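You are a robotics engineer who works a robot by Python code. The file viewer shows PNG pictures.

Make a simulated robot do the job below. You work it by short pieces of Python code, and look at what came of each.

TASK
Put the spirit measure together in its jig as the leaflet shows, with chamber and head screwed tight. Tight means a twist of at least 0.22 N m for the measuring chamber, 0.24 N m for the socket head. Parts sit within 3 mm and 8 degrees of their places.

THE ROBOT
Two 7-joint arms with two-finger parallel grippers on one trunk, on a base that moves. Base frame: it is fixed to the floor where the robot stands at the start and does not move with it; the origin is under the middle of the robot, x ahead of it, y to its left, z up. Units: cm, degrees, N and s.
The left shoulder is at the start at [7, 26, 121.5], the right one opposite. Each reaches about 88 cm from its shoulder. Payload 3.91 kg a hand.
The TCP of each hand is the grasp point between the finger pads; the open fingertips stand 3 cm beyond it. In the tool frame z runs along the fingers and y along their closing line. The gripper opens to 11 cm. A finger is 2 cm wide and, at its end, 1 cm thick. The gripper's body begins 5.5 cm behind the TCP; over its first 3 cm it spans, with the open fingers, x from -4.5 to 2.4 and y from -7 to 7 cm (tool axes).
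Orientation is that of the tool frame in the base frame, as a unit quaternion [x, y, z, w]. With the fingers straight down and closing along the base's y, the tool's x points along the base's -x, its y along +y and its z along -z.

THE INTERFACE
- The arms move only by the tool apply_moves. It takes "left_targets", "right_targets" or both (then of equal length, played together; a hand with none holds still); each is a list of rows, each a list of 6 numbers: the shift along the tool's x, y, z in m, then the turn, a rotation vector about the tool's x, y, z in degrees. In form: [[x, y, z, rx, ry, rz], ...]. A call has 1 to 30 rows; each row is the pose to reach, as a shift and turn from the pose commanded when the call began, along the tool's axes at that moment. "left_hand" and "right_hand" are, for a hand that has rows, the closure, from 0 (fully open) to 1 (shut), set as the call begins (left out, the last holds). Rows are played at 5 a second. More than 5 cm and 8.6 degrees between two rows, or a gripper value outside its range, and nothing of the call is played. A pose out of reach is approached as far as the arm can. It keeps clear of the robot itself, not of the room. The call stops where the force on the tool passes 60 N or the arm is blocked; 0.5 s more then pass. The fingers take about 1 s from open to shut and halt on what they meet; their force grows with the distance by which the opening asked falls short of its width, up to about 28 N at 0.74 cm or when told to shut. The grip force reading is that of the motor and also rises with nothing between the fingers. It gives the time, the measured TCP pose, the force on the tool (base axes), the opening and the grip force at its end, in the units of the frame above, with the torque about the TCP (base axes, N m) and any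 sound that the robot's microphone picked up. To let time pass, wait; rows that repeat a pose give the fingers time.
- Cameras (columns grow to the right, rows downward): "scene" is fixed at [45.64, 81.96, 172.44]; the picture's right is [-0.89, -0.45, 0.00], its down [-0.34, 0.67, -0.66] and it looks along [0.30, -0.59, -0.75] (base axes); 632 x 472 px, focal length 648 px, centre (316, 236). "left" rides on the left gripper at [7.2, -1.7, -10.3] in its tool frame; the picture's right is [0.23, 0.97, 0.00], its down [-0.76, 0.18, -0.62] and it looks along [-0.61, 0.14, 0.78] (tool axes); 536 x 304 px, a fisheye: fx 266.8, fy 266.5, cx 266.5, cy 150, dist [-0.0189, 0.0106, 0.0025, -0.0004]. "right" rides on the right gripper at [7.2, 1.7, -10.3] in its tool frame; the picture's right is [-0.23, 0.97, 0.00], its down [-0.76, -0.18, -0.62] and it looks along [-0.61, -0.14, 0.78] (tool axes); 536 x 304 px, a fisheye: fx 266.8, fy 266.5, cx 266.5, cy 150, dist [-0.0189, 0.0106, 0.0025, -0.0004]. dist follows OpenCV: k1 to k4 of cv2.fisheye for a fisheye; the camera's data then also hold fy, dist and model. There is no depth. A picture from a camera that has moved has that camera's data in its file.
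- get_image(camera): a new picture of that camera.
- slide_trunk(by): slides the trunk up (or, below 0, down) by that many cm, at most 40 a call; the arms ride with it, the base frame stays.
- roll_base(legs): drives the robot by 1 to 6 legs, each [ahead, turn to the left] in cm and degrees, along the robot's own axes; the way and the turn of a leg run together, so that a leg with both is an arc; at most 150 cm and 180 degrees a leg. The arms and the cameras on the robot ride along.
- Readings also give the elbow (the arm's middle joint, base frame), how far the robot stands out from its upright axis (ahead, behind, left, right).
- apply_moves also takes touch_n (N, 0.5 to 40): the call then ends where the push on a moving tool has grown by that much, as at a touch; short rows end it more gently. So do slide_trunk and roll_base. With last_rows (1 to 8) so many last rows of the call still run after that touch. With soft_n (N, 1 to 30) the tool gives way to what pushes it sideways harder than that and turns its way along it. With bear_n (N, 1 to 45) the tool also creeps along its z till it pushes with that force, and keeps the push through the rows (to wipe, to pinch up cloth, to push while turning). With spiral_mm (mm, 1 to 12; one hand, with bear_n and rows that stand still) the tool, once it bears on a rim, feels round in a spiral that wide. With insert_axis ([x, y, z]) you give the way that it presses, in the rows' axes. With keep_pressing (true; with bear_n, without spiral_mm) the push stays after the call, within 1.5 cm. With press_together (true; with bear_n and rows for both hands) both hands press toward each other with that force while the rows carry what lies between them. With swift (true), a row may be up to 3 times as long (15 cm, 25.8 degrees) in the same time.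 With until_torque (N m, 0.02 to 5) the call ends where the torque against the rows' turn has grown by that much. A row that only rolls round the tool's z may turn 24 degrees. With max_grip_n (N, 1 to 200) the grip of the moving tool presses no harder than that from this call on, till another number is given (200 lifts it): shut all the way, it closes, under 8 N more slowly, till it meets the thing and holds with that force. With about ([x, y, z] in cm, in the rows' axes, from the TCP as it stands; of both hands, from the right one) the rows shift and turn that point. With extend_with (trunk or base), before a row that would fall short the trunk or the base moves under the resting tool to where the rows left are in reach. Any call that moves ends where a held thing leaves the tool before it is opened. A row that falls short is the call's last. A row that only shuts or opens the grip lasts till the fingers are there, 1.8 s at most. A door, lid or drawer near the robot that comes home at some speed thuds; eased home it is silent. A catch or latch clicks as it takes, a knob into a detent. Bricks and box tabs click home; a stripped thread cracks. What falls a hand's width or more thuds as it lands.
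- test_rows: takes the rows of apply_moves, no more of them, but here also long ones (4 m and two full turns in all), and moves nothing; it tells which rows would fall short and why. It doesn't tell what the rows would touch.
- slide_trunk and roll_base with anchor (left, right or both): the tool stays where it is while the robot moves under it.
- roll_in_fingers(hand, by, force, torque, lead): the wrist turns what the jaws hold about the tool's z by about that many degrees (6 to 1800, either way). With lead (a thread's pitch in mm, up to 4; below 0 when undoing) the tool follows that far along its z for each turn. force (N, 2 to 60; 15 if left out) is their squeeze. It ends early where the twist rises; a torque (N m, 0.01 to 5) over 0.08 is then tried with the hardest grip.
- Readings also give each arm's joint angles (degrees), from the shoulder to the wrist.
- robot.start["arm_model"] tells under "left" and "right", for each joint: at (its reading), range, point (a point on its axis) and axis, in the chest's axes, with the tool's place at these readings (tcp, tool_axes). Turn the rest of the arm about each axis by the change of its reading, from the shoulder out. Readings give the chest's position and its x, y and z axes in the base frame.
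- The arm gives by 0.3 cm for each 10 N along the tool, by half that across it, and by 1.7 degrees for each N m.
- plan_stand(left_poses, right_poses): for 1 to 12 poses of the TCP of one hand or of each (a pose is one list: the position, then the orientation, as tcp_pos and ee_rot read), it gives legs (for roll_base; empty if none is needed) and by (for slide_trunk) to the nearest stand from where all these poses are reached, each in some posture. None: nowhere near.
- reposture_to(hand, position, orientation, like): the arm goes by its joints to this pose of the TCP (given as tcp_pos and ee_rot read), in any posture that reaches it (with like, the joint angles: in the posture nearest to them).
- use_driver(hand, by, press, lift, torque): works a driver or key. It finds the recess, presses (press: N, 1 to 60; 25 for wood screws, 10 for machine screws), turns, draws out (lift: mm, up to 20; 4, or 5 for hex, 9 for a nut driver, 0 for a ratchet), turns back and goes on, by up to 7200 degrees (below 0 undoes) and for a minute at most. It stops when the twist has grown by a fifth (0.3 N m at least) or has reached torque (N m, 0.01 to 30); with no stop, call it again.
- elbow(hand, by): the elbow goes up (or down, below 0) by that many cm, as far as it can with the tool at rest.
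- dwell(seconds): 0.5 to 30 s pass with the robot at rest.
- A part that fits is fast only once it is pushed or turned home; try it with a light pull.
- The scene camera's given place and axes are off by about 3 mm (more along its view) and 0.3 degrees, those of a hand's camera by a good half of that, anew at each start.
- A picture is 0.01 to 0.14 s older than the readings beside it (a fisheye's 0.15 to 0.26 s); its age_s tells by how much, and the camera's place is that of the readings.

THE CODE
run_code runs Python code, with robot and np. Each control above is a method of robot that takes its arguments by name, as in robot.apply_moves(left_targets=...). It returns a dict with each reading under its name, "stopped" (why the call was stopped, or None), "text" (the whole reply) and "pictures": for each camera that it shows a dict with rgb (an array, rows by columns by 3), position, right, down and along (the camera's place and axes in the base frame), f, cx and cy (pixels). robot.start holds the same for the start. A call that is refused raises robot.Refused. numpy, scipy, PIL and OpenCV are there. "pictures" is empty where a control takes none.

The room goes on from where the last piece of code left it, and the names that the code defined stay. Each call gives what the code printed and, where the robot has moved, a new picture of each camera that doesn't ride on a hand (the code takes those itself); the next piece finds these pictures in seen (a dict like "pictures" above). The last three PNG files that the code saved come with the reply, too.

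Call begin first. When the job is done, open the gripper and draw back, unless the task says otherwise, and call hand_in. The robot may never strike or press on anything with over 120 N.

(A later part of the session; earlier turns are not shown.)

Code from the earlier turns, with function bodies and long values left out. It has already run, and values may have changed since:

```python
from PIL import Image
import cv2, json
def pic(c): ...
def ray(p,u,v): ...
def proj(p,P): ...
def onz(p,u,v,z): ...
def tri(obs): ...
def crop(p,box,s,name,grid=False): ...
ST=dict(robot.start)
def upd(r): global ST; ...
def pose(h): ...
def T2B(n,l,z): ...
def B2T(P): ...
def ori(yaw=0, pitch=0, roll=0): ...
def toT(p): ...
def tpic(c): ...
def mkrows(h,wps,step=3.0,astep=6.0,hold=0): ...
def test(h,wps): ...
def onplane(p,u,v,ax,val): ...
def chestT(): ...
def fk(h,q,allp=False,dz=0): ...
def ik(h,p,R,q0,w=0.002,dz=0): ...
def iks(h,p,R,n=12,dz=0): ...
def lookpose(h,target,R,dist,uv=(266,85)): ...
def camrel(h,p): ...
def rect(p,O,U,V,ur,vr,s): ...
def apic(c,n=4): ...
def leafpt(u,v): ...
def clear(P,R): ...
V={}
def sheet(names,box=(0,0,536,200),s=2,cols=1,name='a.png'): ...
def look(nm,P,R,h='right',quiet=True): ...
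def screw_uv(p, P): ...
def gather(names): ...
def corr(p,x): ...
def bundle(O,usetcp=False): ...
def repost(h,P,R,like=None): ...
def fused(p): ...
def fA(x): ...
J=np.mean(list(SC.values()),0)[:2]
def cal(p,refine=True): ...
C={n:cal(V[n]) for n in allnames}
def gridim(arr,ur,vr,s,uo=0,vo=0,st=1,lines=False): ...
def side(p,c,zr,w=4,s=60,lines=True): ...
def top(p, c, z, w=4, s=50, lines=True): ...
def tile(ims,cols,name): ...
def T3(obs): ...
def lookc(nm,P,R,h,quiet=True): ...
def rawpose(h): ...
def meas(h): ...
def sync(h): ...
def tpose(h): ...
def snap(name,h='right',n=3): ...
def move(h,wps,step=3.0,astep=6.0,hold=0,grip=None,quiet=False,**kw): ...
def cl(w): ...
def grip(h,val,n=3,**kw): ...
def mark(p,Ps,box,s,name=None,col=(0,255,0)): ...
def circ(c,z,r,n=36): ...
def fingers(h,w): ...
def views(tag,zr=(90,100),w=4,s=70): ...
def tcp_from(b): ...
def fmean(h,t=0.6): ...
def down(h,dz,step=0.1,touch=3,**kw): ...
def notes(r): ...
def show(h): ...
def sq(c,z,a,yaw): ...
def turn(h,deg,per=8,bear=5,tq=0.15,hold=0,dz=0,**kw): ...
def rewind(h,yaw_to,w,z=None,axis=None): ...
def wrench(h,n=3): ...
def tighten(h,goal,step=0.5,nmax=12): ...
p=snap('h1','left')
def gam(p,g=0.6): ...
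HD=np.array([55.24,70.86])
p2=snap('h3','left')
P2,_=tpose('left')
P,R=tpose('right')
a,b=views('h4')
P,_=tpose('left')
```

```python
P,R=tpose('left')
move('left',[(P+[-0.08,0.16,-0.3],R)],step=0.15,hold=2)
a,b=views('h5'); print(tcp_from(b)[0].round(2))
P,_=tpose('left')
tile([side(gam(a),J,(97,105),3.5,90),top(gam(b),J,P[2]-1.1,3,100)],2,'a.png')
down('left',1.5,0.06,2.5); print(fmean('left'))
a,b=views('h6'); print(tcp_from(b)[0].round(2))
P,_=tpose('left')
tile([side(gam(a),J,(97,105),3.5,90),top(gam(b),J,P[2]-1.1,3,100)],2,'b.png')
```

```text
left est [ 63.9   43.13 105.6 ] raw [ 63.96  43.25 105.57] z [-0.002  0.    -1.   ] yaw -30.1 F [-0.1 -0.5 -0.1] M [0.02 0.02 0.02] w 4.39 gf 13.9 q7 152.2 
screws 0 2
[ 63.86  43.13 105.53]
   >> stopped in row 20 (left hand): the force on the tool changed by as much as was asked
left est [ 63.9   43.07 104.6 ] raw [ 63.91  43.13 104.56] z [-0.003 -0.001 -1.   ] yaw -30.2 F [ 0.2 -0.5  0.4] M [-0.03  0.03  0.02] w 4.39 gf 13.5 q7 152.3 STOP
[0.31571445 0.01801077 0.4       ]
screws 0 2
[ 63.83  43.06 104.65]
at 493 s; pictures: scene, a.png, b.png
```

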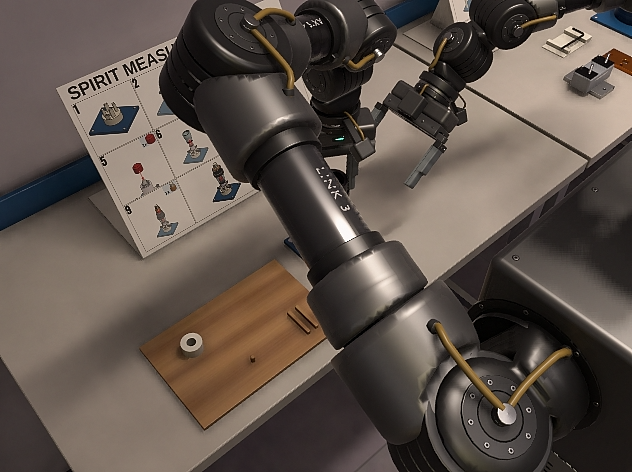

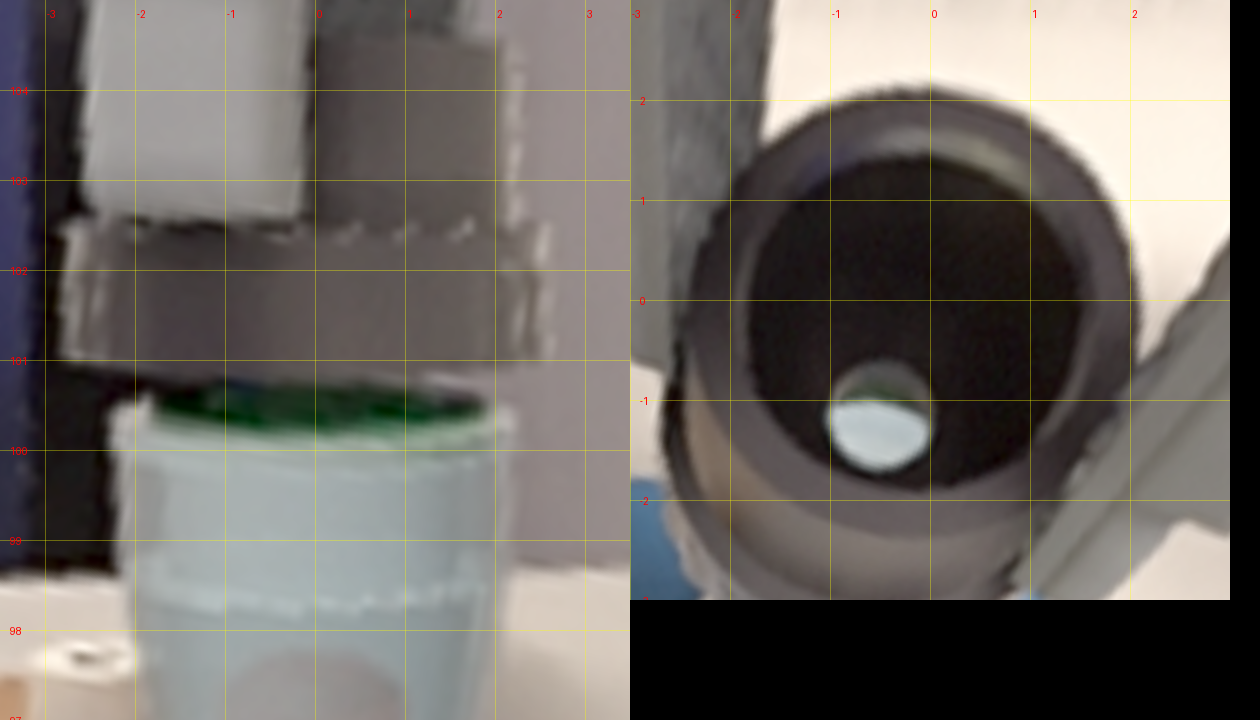

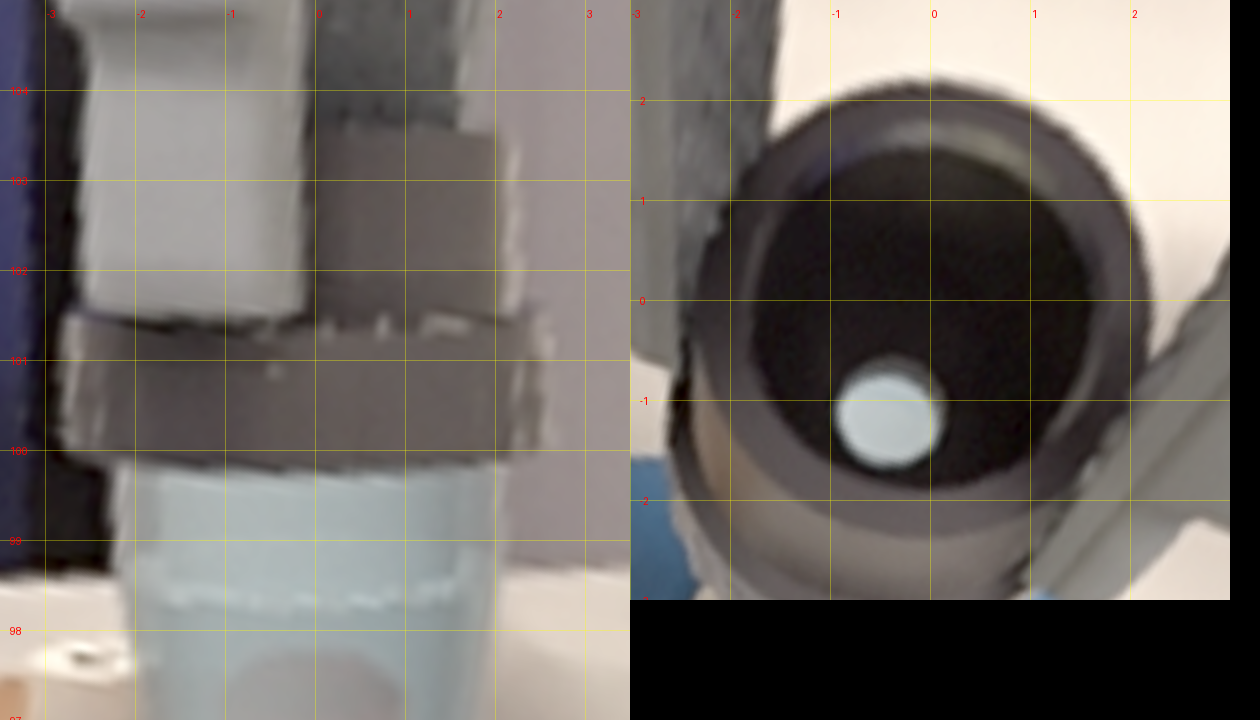

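```python
P,R=tpose('left')
move('left',[(P+[0.07,-0.06,0],R)],hold=1)
im=[]
for i in range(3):
    r=turn('left',100,5,5,0.12)
    a=snap('h7%d'%i,'right'); im.append(side(gam(a),J,(97,105),3.5,60))
    if r['stopped']: break
tile(im,3,'a.png')
```

```text
left est [ 63.94  43.02 104.59] raw [ 63.9   43.12 104.56] z [-0.003 -0.001 -1.   ] yaw -30.2 F [ 0.4 -0.1  0.1] M [ 0.03 -0.02 -0.02] w 4.39 gf 14.2 q7 152.3 
left est [ 64.02  43.1  104.54] raw [ 64.04  43.16 104.49] z [ 0.005 -0.001 -1.   ] yaw -130.0 F [ 1.  -0.   6.9] M [ 0.04 -0.12  0.07] w 4.39 gf 13.4 q7 58.0 
left est [ 63.9   42.95 104.5 ] raw [ 63.98  42.97 104.48] z [ 0.006 -0.003 -1.   ] yaw 130.1 F [ 0.7 -1.3  5.5] M [-0.12 -0.17  0.06] w 4.39 gf 13.4 q7 -34.5 
left est [ 63.82  43.02 104.53] raw [ 63.91  43.07 104.58] z [ 0.003 -0.005 -1.   ] yaw 30.0 F [ 0.4 -0.4  5.9] M [-0.08 -0.07  0.05] w 4.39 gf 13.4 q7 -125.9
at 507 s; pictures: scene, a.png
```

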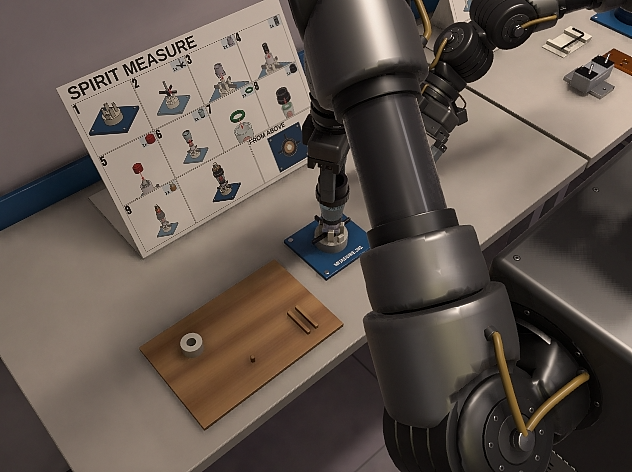

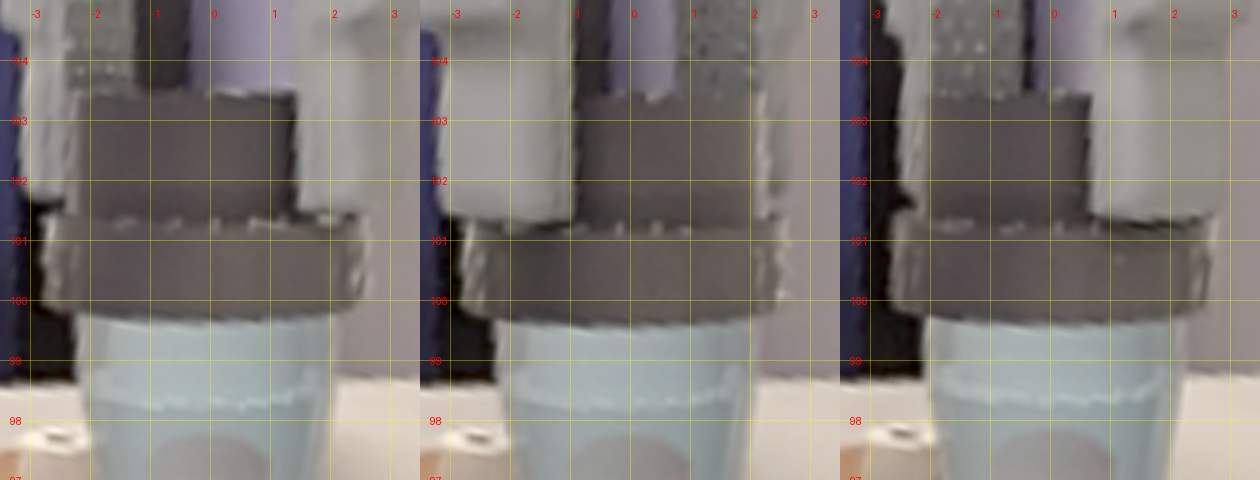

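```python
AX=J+[0.03,0.03]
def rawside(nm,zr=(97,105),w=3.5,s=60):
    snap(nm,'right'); q=cal(V[nm],False); return side(gam(q),J,zr,w,s)
im=[rawside('h8')]
rewind('left',330,6.4,axis=AX)
im.append(rawside('h9'))
grip('left',1.0,n=6,max_grip_n=15)
for i in range(3):
    r=turn('left',100,4,5,0.12)
    if r['stopped']: break
im.append(rawside('h10'))
tile(im,3,'a.png')
```

```text
left est [ 63.82  43.02 104.53] raw [ 63.95  43.04 104.58] z [ 0.003 -0.005 -1.   ] yaw 30.0 F [1.3 0.3 1.1] M [ 0.02 -0.02  0.02] w 6.39 gf 0.1 q7 -125.9 
left est [ 64.02  42.96 104.43] raw [ 64.14  42.96 104.31] z [-0.002  0.002 -1.   ] yaw -29.9 F [-0.1  0.9  0.4] M [ 0.01  0.03 -0.01] w 6.39 gf 0.0 q7 150.9 
left est [ 64.02  42.96 104.43] raw [ 63.98  42.97 104.23] z [-0.002  0.002 -1.   ] yaw -29.9 F [-1.1 -1.8  1.1] M [-0.23  0.12  0.03] w 4.42 gf 13.0 q7 151.5 
left est [ 63.97  42.97 104.3 ] raw [ 63.99  43.02 104.29] z [-0.001  0.001 -1.   ] yaw -129.7 F [-1.8 -1.7  4.4] M [-0.07  0.14  0.05] w 4.42 gf 14.1 q7 56.7 
left est [ 63.96  42.99 104.21] raw [ 63.98  42.99 104.24] z [ 0.002  0.    -1.   ] yaw 130.1 F [-0.6 -0.2  2.9] M [-0.09  0.09  0.03] w 4.42 gf 13.6 q7 -36.2 
left est [ 63.92  42.96 104.23] raw [ 63.97  42.93 104.26] z [ 0.002 -0.002 -1.   ] yaw 30.2 F [ 0.3 -1.3  6.4] M [-0.18  0.    0.06] w 4.42 gf 13.9 q7 -127.2
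at 536 s; pictures: scene, a.png
```

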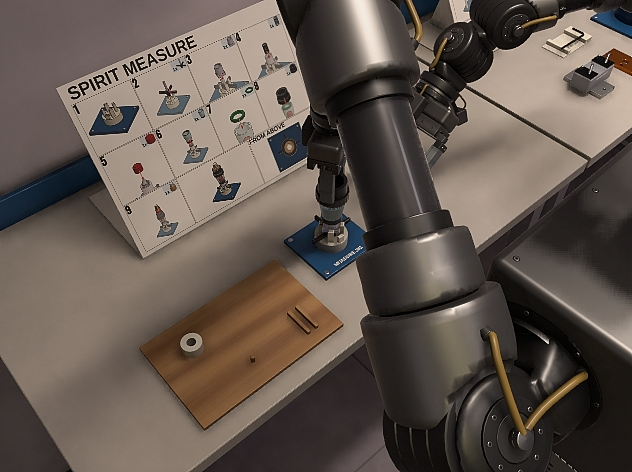

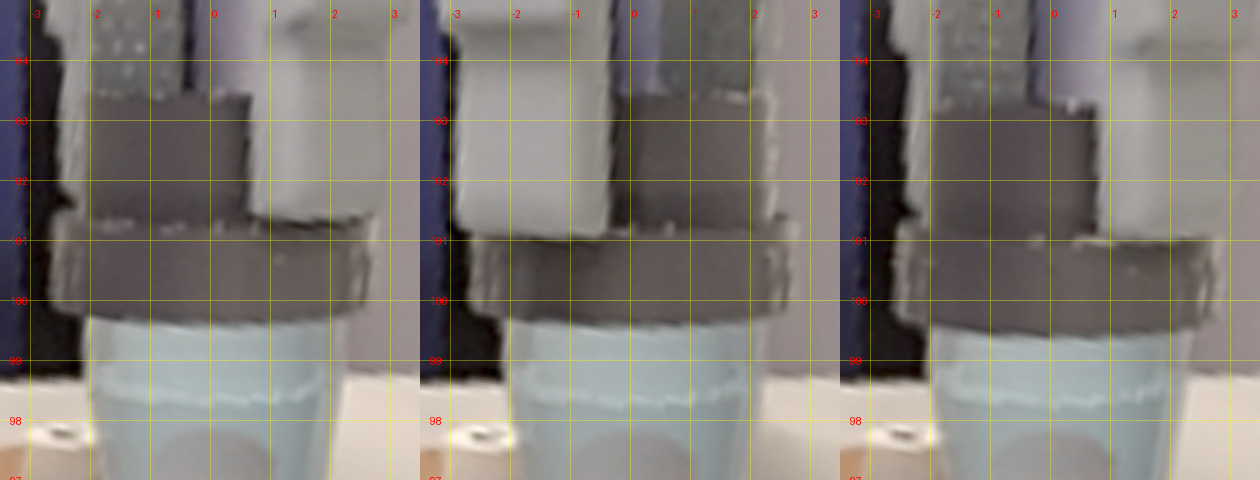

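```python
AX=J+[0.0,0.0]
P,R=tpose('left')
rewind('left',330,6.4,axis=AX,z=P[2]+0.2)
grip('left',1.0,n=6,max_grip_n=15)
for i in range(3):
    r=turn('left',100,4,5,0.12)
    if r['stopped']: break
im=[im[-1],rawside('h11')]
tile(im,2,'a.png')
```

```text
left est [ 63.92  42.96 104.23] raw [ 64.17  42.99 104.19] z [ 0.002 -0.002 -1.   ] yaw 30.2 F [-0.7 -0.8  0.1] M [-0.02 -0.02  0.  ] w 6.39 gf 0.0 q7 -127.3 
left est [ 63.99  43.   104.37] raw [ 64.08  43.06 104.3 ] z [ 0.002  0.001 -1.   ] yaw -30.1 F [0.3 0.2 0.3] M [-0.01 -0.01  0.  ] w 6.39 gf 0.1 q7 151.8 
left est [ 63.99  43.   104.37] raw [ 63.99  42.96 104.4 ] z [ 0.002  0.001 -1.   ] yaw -30.1 F [ 1.2 -0.1  0.8] M [-0.08 -0.05  0.02] w 4.4 gf 13.8 q7 151.9 
left est [ 63.96  43.03 104.35] raw [ 64.    43.07 104.36] z [-0.001 -0.001 -1.   ] yaw -130.1 F [-0.5 -0.3  4.5] M [0.01 0.01 0.04] w 4.4 gf 13.7 q7 56.8 
left est [ 63.93  42.94 104.27] raw [ 64.    42.97 104.29] z [ 0.003  0.003 -1.   ] yaw 129.9 F [-0.1  1.3  5.9] M [0.03 0.02 0.05] w 4.4 gf 14.2 q7 -35.8 
left est [ 63.94  42.92 104.18] raw [ 64.    42.98 104.24] z [ 0.002 -0.    -1.   ] yaw 30.0 F [-0.2  0.6  3.6] M [0.03 0.04 0.05] w 4.4 gf 13.8 q7 -126.8
at 565 s; pictures: scene, a.png
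```

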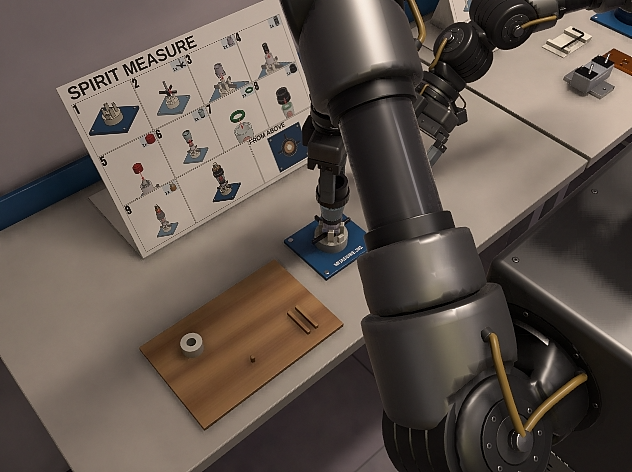

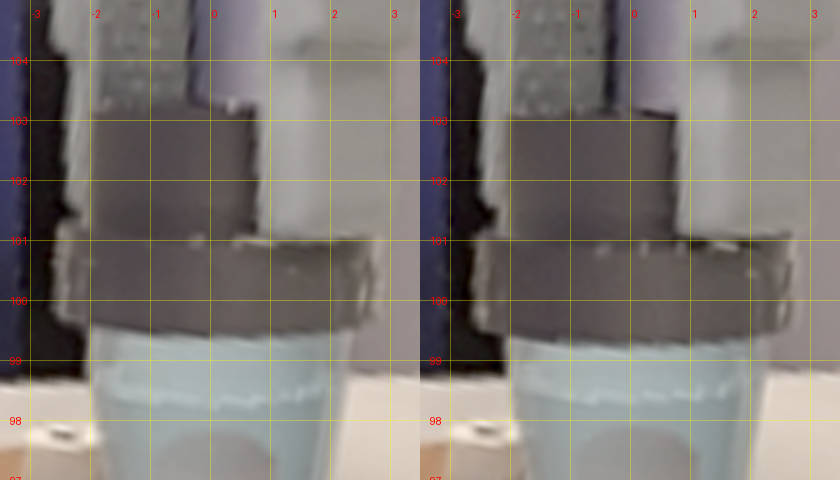

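```python
P,R=tpose('left')
rewind('left',330,6.4,axis=AX,z=P[2]+0.1)
grip('left',1.0,n=6,max_grip_n=15)
for i in range(3):
    r=turn('left',100,4,5,0.12)
    if r['stopped']: break
im=[im[-1],rawside('h12')]
tile(im,2,'a.png')
```

```text
left est [ 63.94  42.92 104.18] raw [ 64.02  43.   103.97] z [ 0.002 -0.    -1.   ] yaw 30.0 F [ 0.4 -0.7 -0.2] M [-0.01 -0.01 -0.02] w 6.39 gf 0.2 q7 -126.8 
left est [ 63.96  42.99 104.28] raw [ 63.99  43.07 104.29] z [ 0.     0.001 -1.   ] yaw -30.0 F [ 0.4 -0.4  0.6] M [-0.05 -0.03 -0.03] w 6.39 gf 0.1 q7 150.6 
left est [ 63.96  42.99 104.28] raw [ 63.99  43.07 104.25] z [ 0.     0.001 -1.   ] yaw -30.0 F [0.9 0.1 0.8] M [-0.01 -0.01  0.01] w 4.41 gf 13.9 q7 150.5 
left est [ 63.95  42.95 104.13] raw [ 63.92  42.97 104.11] z [ 0.004 -0.001 -1.   ] yaw -130.0 F [-0.4  0.4  3.8] M [-0.08 -0.05  0.09] w 4.41 gf 13.2 q7 55.6 
   >> stopped in row 17 (left hand): the torque grew by the amount asked; the commanded pose is now the measured one
left est [ 63.98  42.94 104.07] raw [ 63.95  42.99 104.09] z [-0.004 -0.003 -1.   ] yaw 168.2 F [-0.5  0.2 -0.2] M [0.03 0.01 0.07] w 4.41 gf 13.6 q7 -2.3 STOP
at 588 s; pictures: scene, a.png
```

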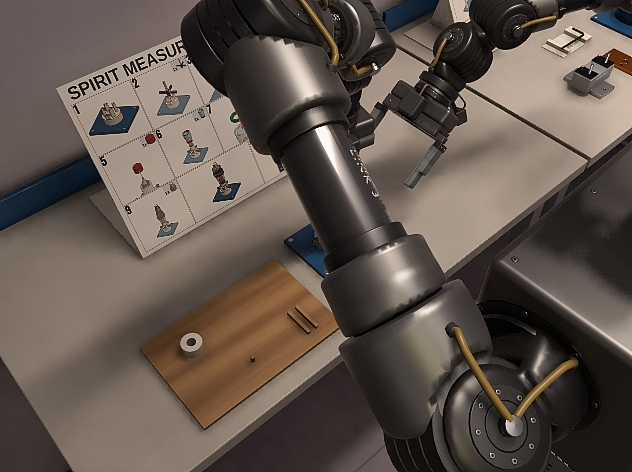

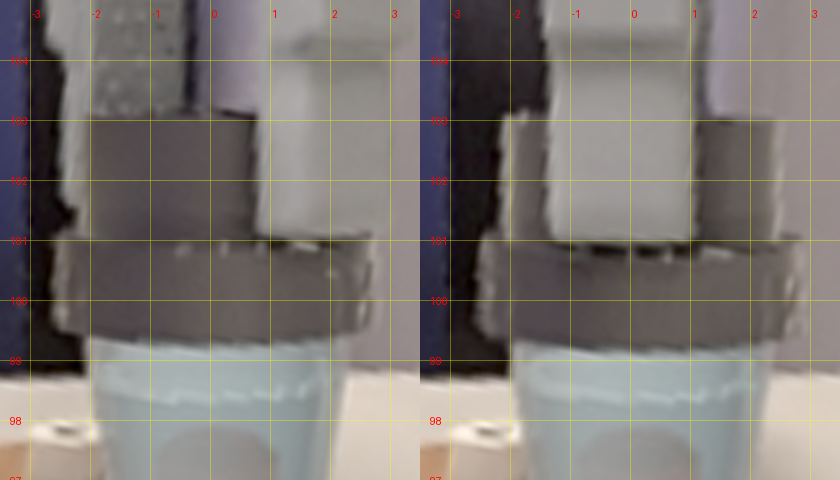

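```python
grip('left',1.0,n=4,max_grip_n=200)
print(wrench('left',3))
tighten('left',0.32,0.8,22)
print(wrench('left',6))
```

```text
left est [ 63.98  42.94 104.07] raw [ 63.94  42.98 104.1 ] z [-0.004 -0.003 -1.   ] yaw 168.2 F [0.  1.1 1. ] M [-0.01  0.03  0.02] w 4.38 gf 27.8 q7 -2.5 
(array([-0.41399587,  0.40926313,  0.4       ]), array([0.0093231 , 0.02164799, 0.05666667]), array([0.06, 0.04, 0.07]))
0.8 q7 -3.1 F [-0.3  0.5 -0.1] M [ 0.038 -0.001  0.07 ] [0.07 0.07]
1.6 q7 -4.1 F [-0.  -0.  -0.2] M [0.045 0.023 0.085] [0.08 0.09]
2.4 q7 -4.8 F [-0.4  0.3  2.7] M [0.026 0.016 0.11 ] [0.13 0.09]
3.2 q7 -5.5 F [-1.3  0.3  0.9] M [-0.003  0.02   0.065] [0.06 0.07]
4.0 q7 -6.4 F [-0.4 -0.   0.2] M [0.014 0.032 0.105] [0.12 0.09]
4.8 q7 -7.0 F [-0.6  0.3  0.6] M [0.013 0.021 0.095] [0.08 0.11]
5.6 q7 -7.8 F [-0.1 -0.5  0.4] M [ 0.006 -0.003  0.095] [0.09 0.1 ]
6.4 q7 -8.6 F [-0.8  0.1  1.1] M [-0.009  0.023  0.105] [0.09 0.12]
7.2 q7 -9.4 F [-0.3  0.1  0.3] M [0.021 0.041 0.12 ] [0.11 0.13]
8.0 q7 -9.7 F [-0.6  0.1  0.7] M [ 0.026 -0.011  0.12 ] [0.15 0.09]
8.8 q7 -10.6 F [-0.5  0.1  0.9] M [0.033 0.04  0.12 ] [0.13 0.11]
9.6 q7 -11.5 F [-0.4  0.4  0. ] M [0.004 0.018 0.12 ] [0.11 0.13]
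10.4 q7 -12.3 F [-0.4  0.4  0.4] M [0.043 0.028 0.135] [0.12 0.15]
11.2 q7 -12.6 F [-0.6  0.1  0.2] M [ 0.035 -0.007  0.13 ] [0.15 0.11]
12.0 q7 -13.4 F [ 0.2  0.6 -0.3] M [0.01  0.042 0.14 ] [0.13 0.15]
12.8 q7 -14.2 F [-0.5  0.6  0.6] M [0.043 0.028 0.145] [0.17 0.12]
13.6 q7 -15.0 F [-0.7  0.6  0.6] M [0.017 0.012 0.115] [0.14 0.09]
14.4 q7 -15.7 F [0.1 0.1 0.4] M [0.003 0.006 0.155] [0.17 0.14]
15.2 q7 -16.6 F [-1.7  0.5  0.4] M [0.103 0.133 0.14 ] [0.15 0.13]
16.0 q7 -17.3 F [-0.5  0.2 -0.2] M [0.02  0.019 0.13 ] [0.14 0.12]
16.8 q7 -18.1 F [0.1 0.7 0.4] M [0.012 0.01  0.155] [0.15 0.16]
17.6 q7 -18.8 F [-0.2  0.5  0.4] M [0.046 0.034 0.175] [0.19 0.16]
(array([-0.08547996,  0.66556063,  0.28333333]), array([0.02294402, 0.02348084, 0.11666667]), array([0.18, 0.09, 0.08, 0.1 , 0.15, 0.1 ]))
at 631 s; pictures: scene
```

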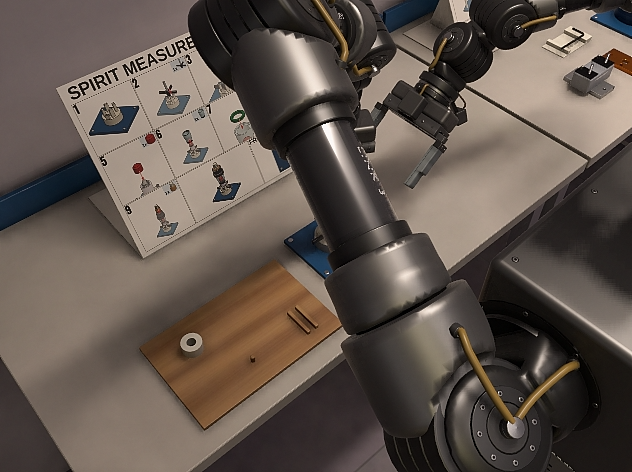

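```python
tighten('left',0.32,2.0,18)
print(wrench('left',6))
im=[im[-1],rawside('h13')]
tile(im+[side(gam(cal(V['h13'],False)),J,(89,97),3.5,60)],3,'a.png')
```

```text
2.0 q7 -20.3 F [0.1 0.3 0.6] M [0.025 0.032 0.17 ] [0.23 0.11]
4.0 q7 -22.2 F [-0.3  0.4  0.8] M [0.005 0.056 0.22 ] [0.21 0.23]
6.0 q7 -24.2 F [-0.3 -0.1  0.8] M [0.02  0.019 0.235] [0.26 0.21]
8.0 q7 -26.2 F [-0.3  0.   1.2] M [0.017 0.012 0.245] [0.23 0.26]
10.0 q7 -27.8 F [-0.1  0.3  0.5] M [0.034 0.051 0.22 ] [0.26 0.18]
12.0 q7 -29.5 F [-0.5  0.8  0.2] M [0.034 0.008 0.22 ] [0.23 0.21]
14.0 q7 -32.4 F [-0.2  0.7 -0.4] M [0.023 0.036 0.24 ] [0.24 0.24]
16.0 q7 -34.4 F [-0.7 -0.4  0.3] M [0.022 0.025 0.265] [0.26 0.27]
18.0 q7 -36.2 F [-0.7  0.5 -0. ] M [0.043 0.001 0.26 ] [0.28 0.24]
20.0 q7 -37.9 F [-0.6  0.6  0.4] M [0.032 0.002 0.26 ] [0.25 0.27]
22.0 q7 -40.0 F [-0.2  0.2  0.8] M [0.015 0.017 0.25 ] [0.28 0.22]
24.0 q7 -42.3 F [-0.   0.5  0.8] M [0.    0.027 0.27 ] [0.23 0.31]
26.0 q7 -44.2 F [-1.1  0.3 -0.1] M [0.029 0.022 0.295] [0.29 0.3 ]
28.0 q7 -46.1 F [-0.1 -0.2 -0.8] M [0.021 0.014 0.285] [0.34 0.23]
30.0 q7 -47.9 F [0.1 0.7 0.6] M [0.03  0.033 0.26 ] [0.27 0.25]
32.0 q7 -49.6 F [0.2 0.1 0.2] M [0.044 0.039 0.275] [0.3  0.25]
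34.0 q7 -52.2 F [-0.6  0.3 -0.2] M [0.07  0.082 0.34 ] [0.37 0.31]
(array([-0.47325396,  0.15248906,  0.41666667]), array([0.00530956, 0.02722596, 0.23      ]), array([0.32, 0.26, 0.2 , 0.2 , 0.23, 0.17]))
at 664 s; pictures: scene, a.png
```

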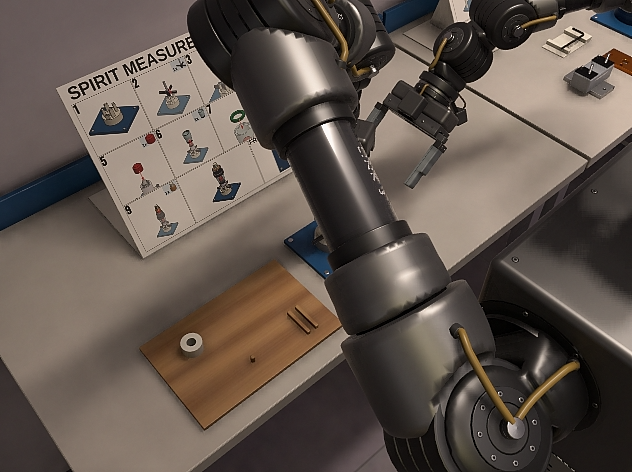

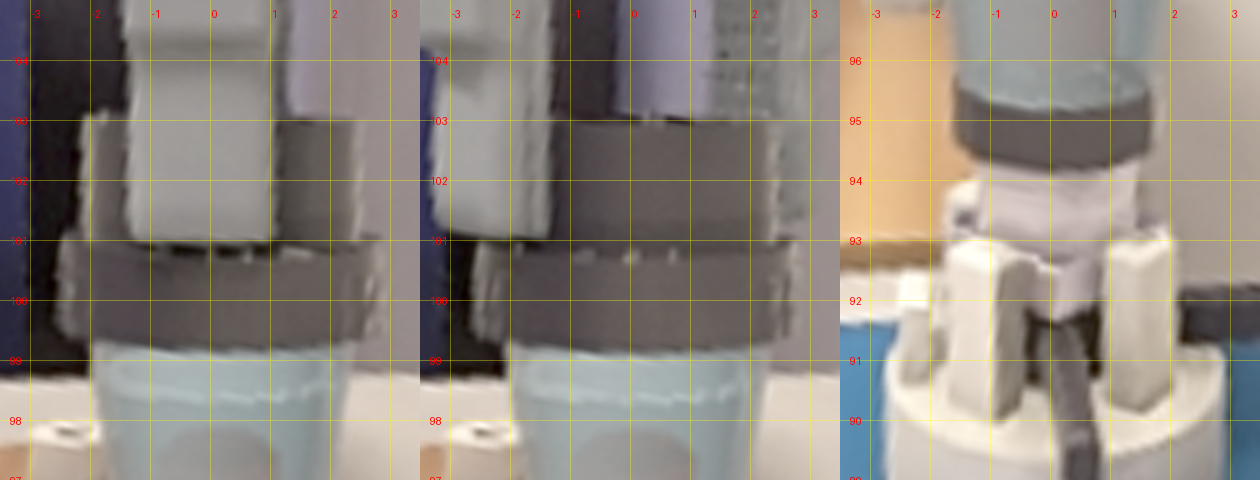

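```python
for i in range(6):
    rows=[[0,0,0,0,0,2.0*k/2] for k in (1,2)]
    r=upd(robot.apply_moves(left_targets=rows)); notes(r)
    m0=ST['left_moment'][2]
    F,M,mz=wrench('left',2)
    print(i,ST['left_joint angles'][6],m0,mz,F.round(1),M.round(2))
    if 'heard' in r['text'] or np.mean([m0,*mz])>0.345: break
sync('left')
```

```text
0 -54.2 0.47 [0.32 0.3 ] [0.  0.8 0.3] [0.01 0.03 0.31]
at 666 s; pictures: scene
```

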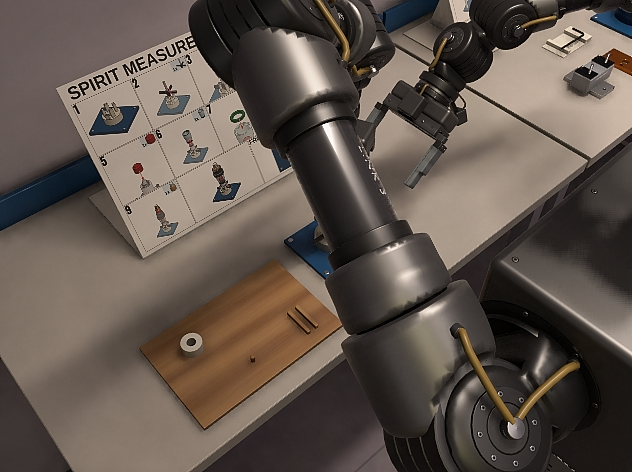

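```python
F,M,mz=wrench('left',16); print(mz, ST['left_joint angles'][6], ST['left_grip_width'],ST['left_grip_force'])
p=snap('h14','left'); crop(gam(p),(195,30,335,180),5,'a.png')
```

```text
[0.26 0.22 0.21 0.23 0.2  0.18 0.2  0.18 0.16 0.19 0.15 0.19 0.13 0.18
 0.12 0.16] -54.4 4.38 27.4
at 674 s; pictures: scene, a.png
```

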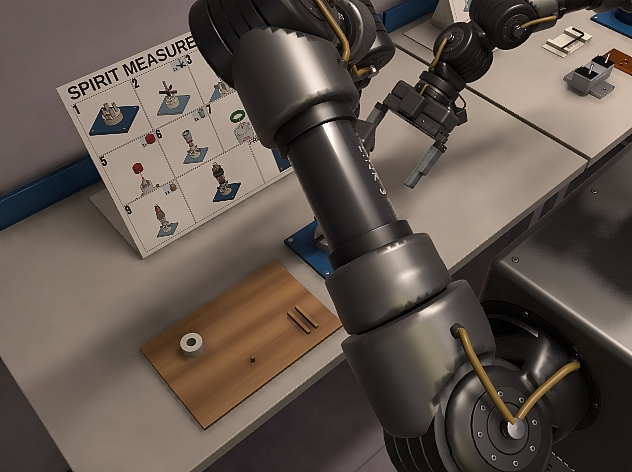

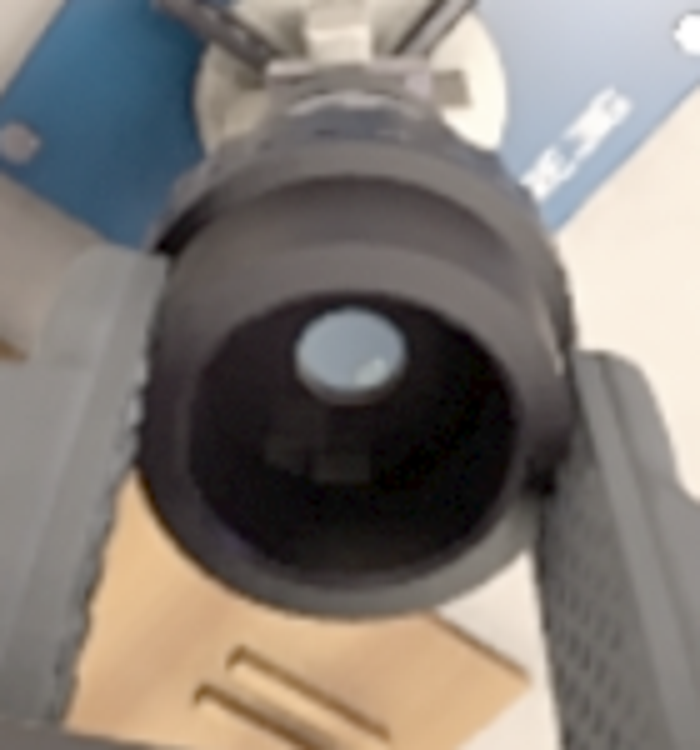

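```python
sync('left')
def unroll(p,zs,r,ang=(-70,70),s=6):
    # unwrap a cylinder round the tool axis, angle measured from the tool's +x
    P,R=tcp_from(cal(p,False)); q=cal(p,False)
    A=np.radians(np.arange(ang[0],ang[1],1/s)); Z=np.arange(zs[1],zs[0],-0.02)
    x=R.apply([1,0,0]);y=R.apply([0,1,0])
    G=np.array([P[0],P[1],0])+r*(np.cos(A)[None,:,None]*x+np.sin(A)[None,:,None]*y)*[1,1,0]+Z[:,None,None]*np.array([0,0,1.])
    m=proj(q,G.reshape(-1,3)).reshape(len(Z),len(A),2).astype(np.float32)
    return Image.fromarray(cv2.remap(gam(q)['rgb'],m[...,0],m[...,1],cv2.INTER_CUBIC))
ims=[unroll(V['h14'],(98.5,101),2.65)]
for i in range(3):
    rows=[[0,0,0,0,0,3.0*k/6] for k in range(1,7)]
    r=upd(robot.apply_moves(left_targets=rows)); notes(r)
    m0=ST['left_moment'][2]; snap('h15%d'%i,'left'); ims.append(unroll(V['h15%d'%i],(98.5,101),2.65))
    F,M,mz=wrench('left',1)
    print(i,ST['left_joint angles'][6],m0,mz,F.round(1),M.round(2))
    if 'heard' in r['text'] or min(m0,mz[0])>0.38: break
sync('left')
tile(ims,1,'a.png')
```

```text
0 -56.7 0.39 [0.34] [-1.3  0.2  0.5] [0.07 0.08 0.34]
1 -59.3 0.62 [0.46] [-1.   0.1  0. ] [0.01 0.06 0.46]
at 677 s; pictures: scene, a.png
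```

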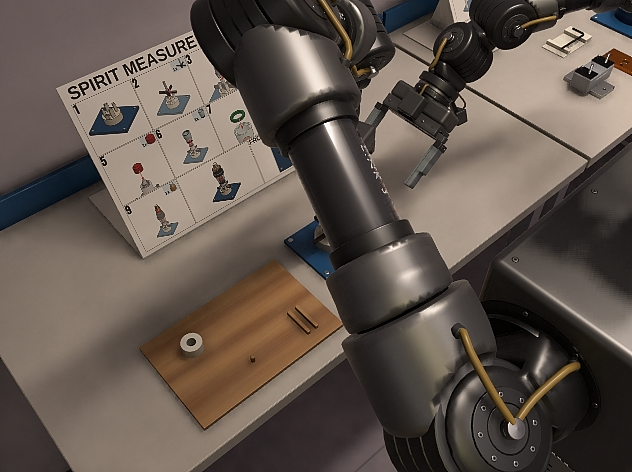

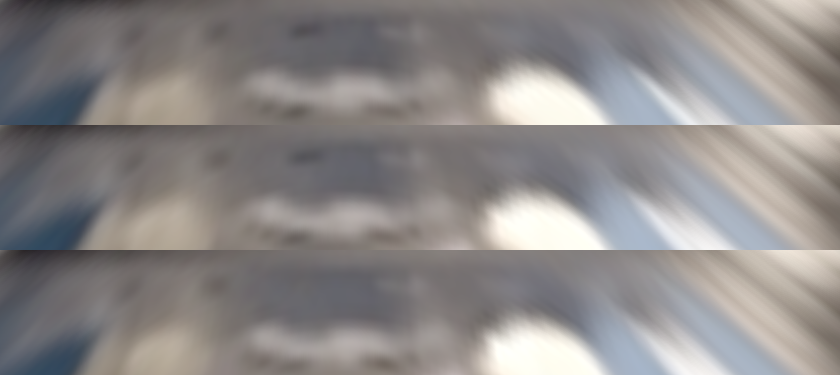

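```python
for i in range(4):
    r=upd(robot.apply_moves(left_targets=[[0,0,0,0,0,-1],[0,0,0,0,0,-2],[0,0,0,0,0,-2]])); notes(r)
    F,M,mz=wrench('left',2); print(ST['left_joint angles'][6],F.round(1),M.round(2))
    if M[2]<0.04: break
sync('left')
a,b=views('h16')
def flangeview(a,b):
    return [mark(gam(a,.8),[sq(J,93.25,2.62,-0.67)],tuple(int(x) for x in np.r_[proj(a,[*J,92.5])-40,proj(a,[*J,92.5])+40]),8).rotate(180),top(gam(b,.8),J,93.25,4.5,70)]
tile(flangeview(a,b),2,'a.png')
```

```text
-58.0 [-0.7  0.1  0.6] [0.04 0.02 0.18]
-56.8 [-1.5  1.6 -0.2] [0.12 0.15 0.01]
screws 1 1
at 681 s; pictures: scene, a.png
```

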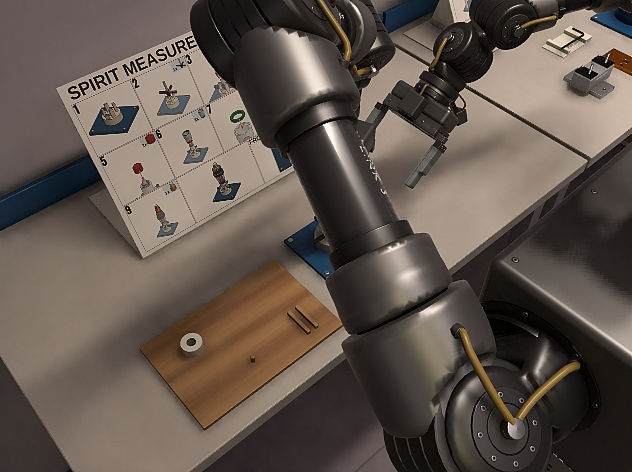

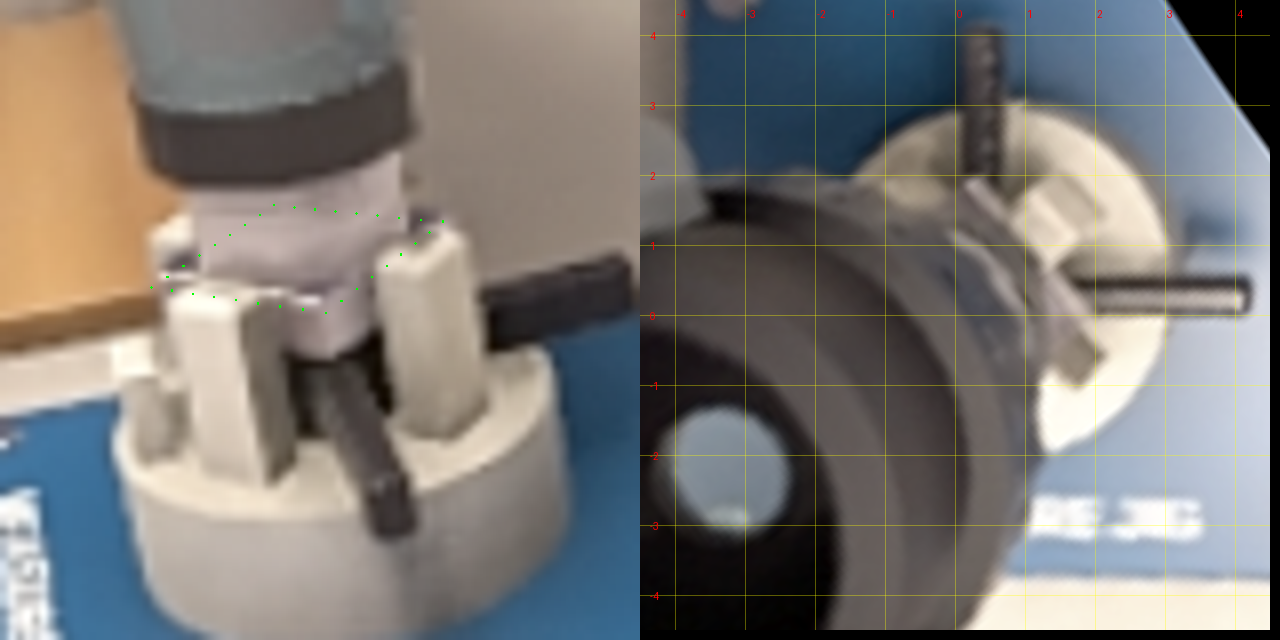

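```python
for i in range(3):
    r=upd(robot.apply_moves(left_targets=[[0,0,0,0,0,-0.5],[0,0,0,0,0,-1],[0,0,0,0,0,-1]])); notes(r)
    F,M,mz=wrench('left',2); print(ST['left_joint angles'][6],F.round(1),M.round(2))
    if M[2]<-0.07: break
sync('left')
grip('left',cl(6.6),n=4)
P,R=tpose('left'); move('left',[(P+[0,0,4],R)],step=1,hold=2)
a,b=views('h17')
tile(flangeview(a,b),2,'a.png')
tile([side(gam(a,.8),J,(88,105),4.5,50)],1,'b.png')
```

```text
-55.7 [-2.5  2.2  3.1] [0.18 0.18 0.04]
-54.8 [-1.5  0.6  2.4] [0.1  0.09 0.  ]
-53.9 [-1.   1.2  2.8] [ 0.11  0.09 -0.  ]
left est [ 64.1   42.98 104.06] raw [ 64.15  42.8  104.06] z [-0.003 -0.002 -1.   ] yaw 115.2 F [ 0.3 -0.3  0.1] M [ 0.01  0.04 -0.02] w 6.57 gf 0.0 q7 -53.9 
left est [ 64.1   42.94 108.08] raw [ 64.2   42.92 108.11] z [-0.002 -0.002 -1.   ] yaw 115.2 F [-0.1 -0.3  0.3] M [0.01 0.01 0.03] w 6.57 gf 0.0 q7 -54.7 
screws 0 1
at 689 s; pictures: scene, a.png, b.png
```

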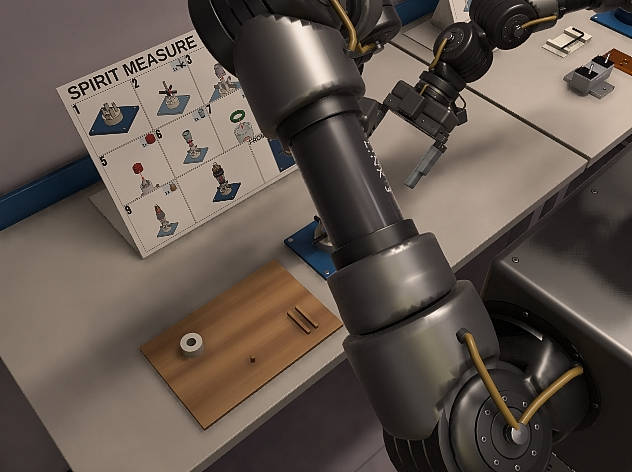

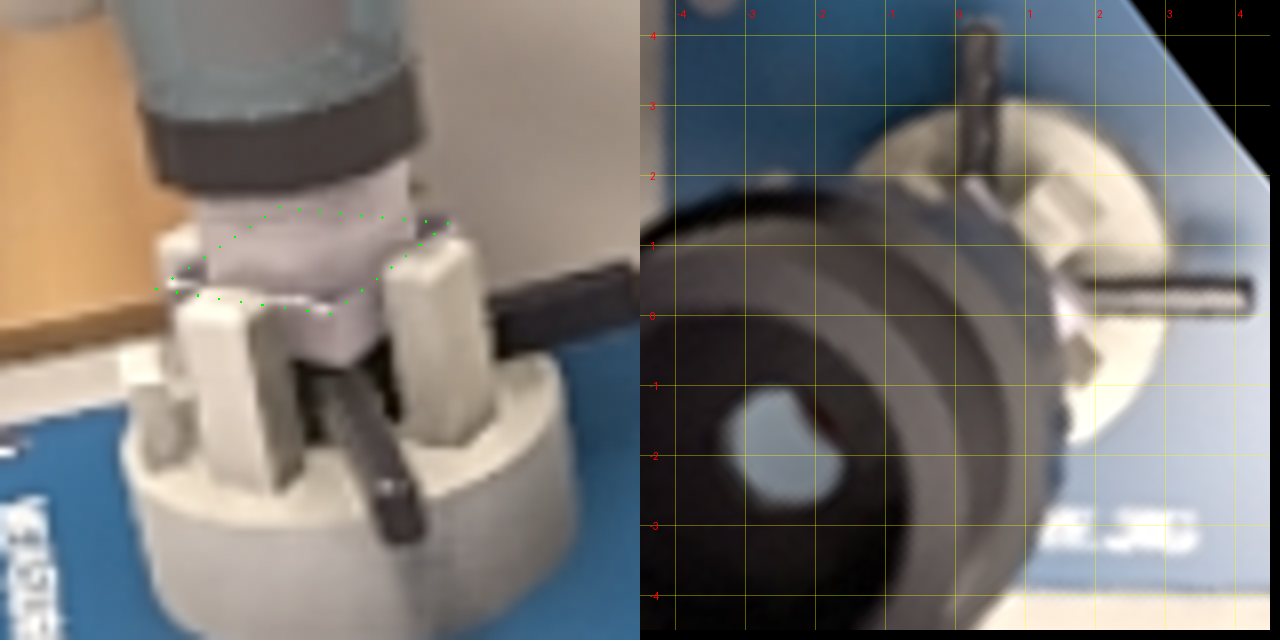

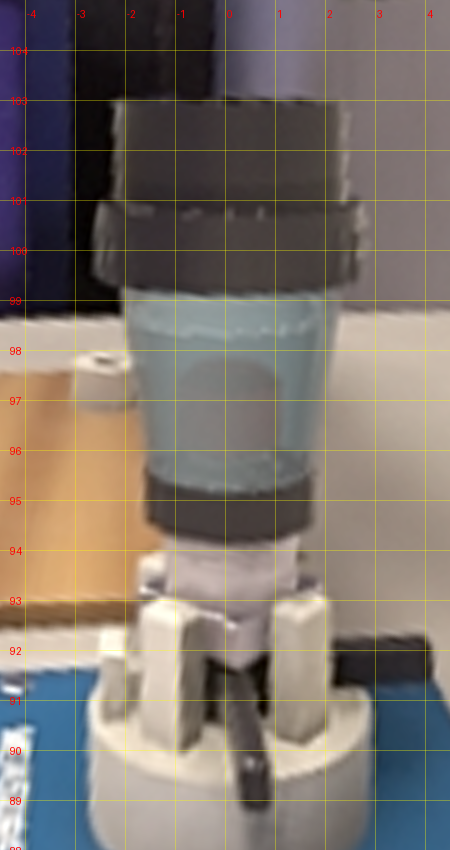

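```python
move('left',[([64,50,113],ori(150)),([63,58,113],ori(270))],astep=8,grip=0.0,quiet=True)
Pl,Rl=lookpose('left',[J[0],J[1],102],ori(-90,50,0),23,(266,125)); print(Pl)
r=test('left',[(Pl+[0,1,6],Rl),(Pl,Rl)])
if 'every row' in r['text']:
    move('left',[(Pl+[0,1,6],Rl),(Pl,Rl)],hold=2)
CK=np.array([75.4,7.3])
r=test('right',[([64,26,108],ori(90,25)),([70,14,106],ori(120)),([CK[0],CK[1],101],ori(180))])
if 'every row' in r['text']:
    move('right',[([64,26,108],ori(90,25)),([70,14,106],ori(120))],quiet=True)
    lookc('q1',[CK[0],CK[1],101],ori(180),'right',False)
    lookc('q2',[CK[0],CK[1],101],ori(90),'right',False)
    a=snap('q0','left')
    sheet(['q1','q2'],box=(180,0,360,140),s=4,cols=2)
    side(gam(a,.8),J,(92,107),4.5,50).save('b.png')
```

```text
[ 62.99636076  53.1498837  104.03547323]
every row is in reach
left est [ 63.    53.15 104.04] raw [ 63.    53.12 104.03] z [ 0.002 -0.767 -0.642] yaw -89.9 F [-0.3 -0.8  0.3] M [ 0.   -0.03  0.  ] w 10.94 gf 0.1 q7 75.8 
every row is in reach
right est [ 75.43   7.27 101.  ] raw [ 75.55   7.25 100.98] z [-0.001 -0.001 -1.   ] yaw -180.0 F [-0.1  0.4  0.9] M [0.04 0.03 0.04] w 11.01 gf 0.1 q7 -47.9 
q1 [  7.1    1.77 -10.49] None [109.9, 32.2, -128.4, 74.9, -67.7, 23.2, -47.9]
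right est [ 75.44   7.32 100.91] raw [ 75.53   7.36 100.83] z [ 0.001  0.002 -1.   ] yaw 90.0 F [-0.4  0.2 -0.8] M [ 0.03 -0.02 -0.01] w 11.01 gf 0.1 q7 38.9 
q2 [  7.08   1.74 -10.35] None [106.3, 33.9, -119.6, 73.0, -74.2, 18.9, 38.9]
at 704 s; pictures: scene, a.png, b.png
```

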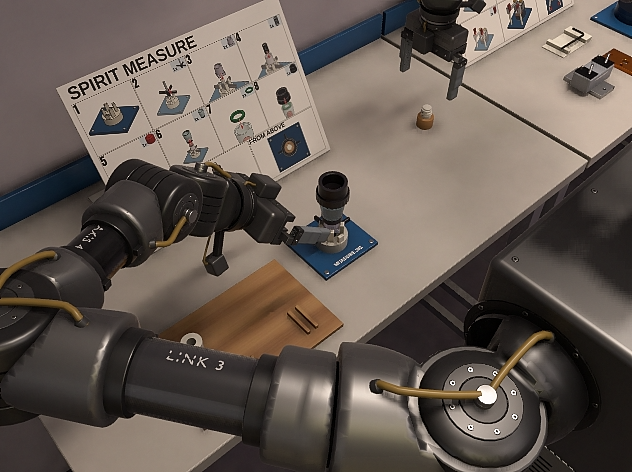

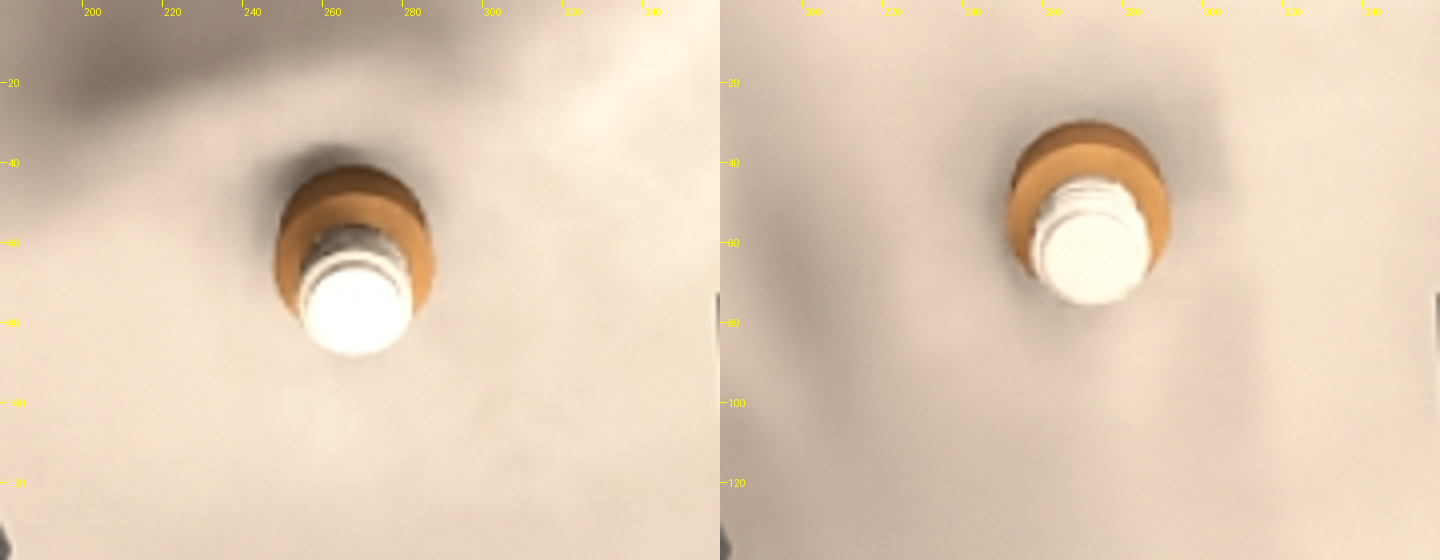

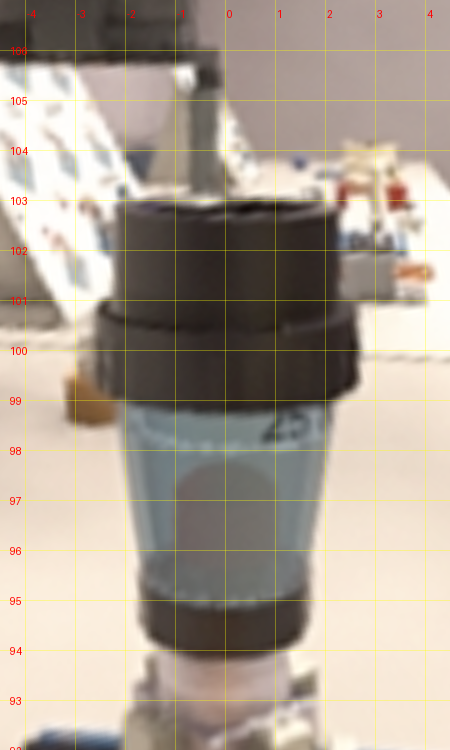

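```python
Pt,e=T3([('q1',268,77),('q2',272.7,64)]); print(Pt,e)
print(T3([('q1',268.3,65.5),('q2',271.3,53)]))
CK=Pt[:2].copy()
Pq,Rq=lookpose('right',[CK[0],CK[1],90.5],ori(60,42,0),20,(266,90)); print(Pq)
r=test('right',[(Pq+[0,0,5],Rq),(Pq,Rq)])
if 'every row' in r['text']:
    move('right',[(Pq+[0,0,5],Rq)],quiet=True)
    a=lookc('q3',Pq,Rq,'right',False)
    tile([side(a,CK,(87,94.5),3,85),top(C['q1'],CK,90.7,3,100)],2,'a.png')
```

```text
[74.78  7.1  92.72] [0.09, 0.09]
(array([74.81,  7.03, 90.3 ]), [0.12, 0.12])
[71.43245833  2.13159215 95.42592231]
every row is in reach
right est [71.46  2.06 95.46] raw [71.52  2.01 95.44] z [ 0.336  0.578 -0.744] yaw 59.9 F [ 0.9  0.1 -0.2] M [ 0.01 -0.02  0.02] w 11.01 gf 0.0 q7 59.1 
q3 [  7.09   1.76 -10.51] None [86.9, 66.9, -103.4, 87.6, -38.7, 24.0, 59.1]
at 708 s; pictures: scene, a.png
```

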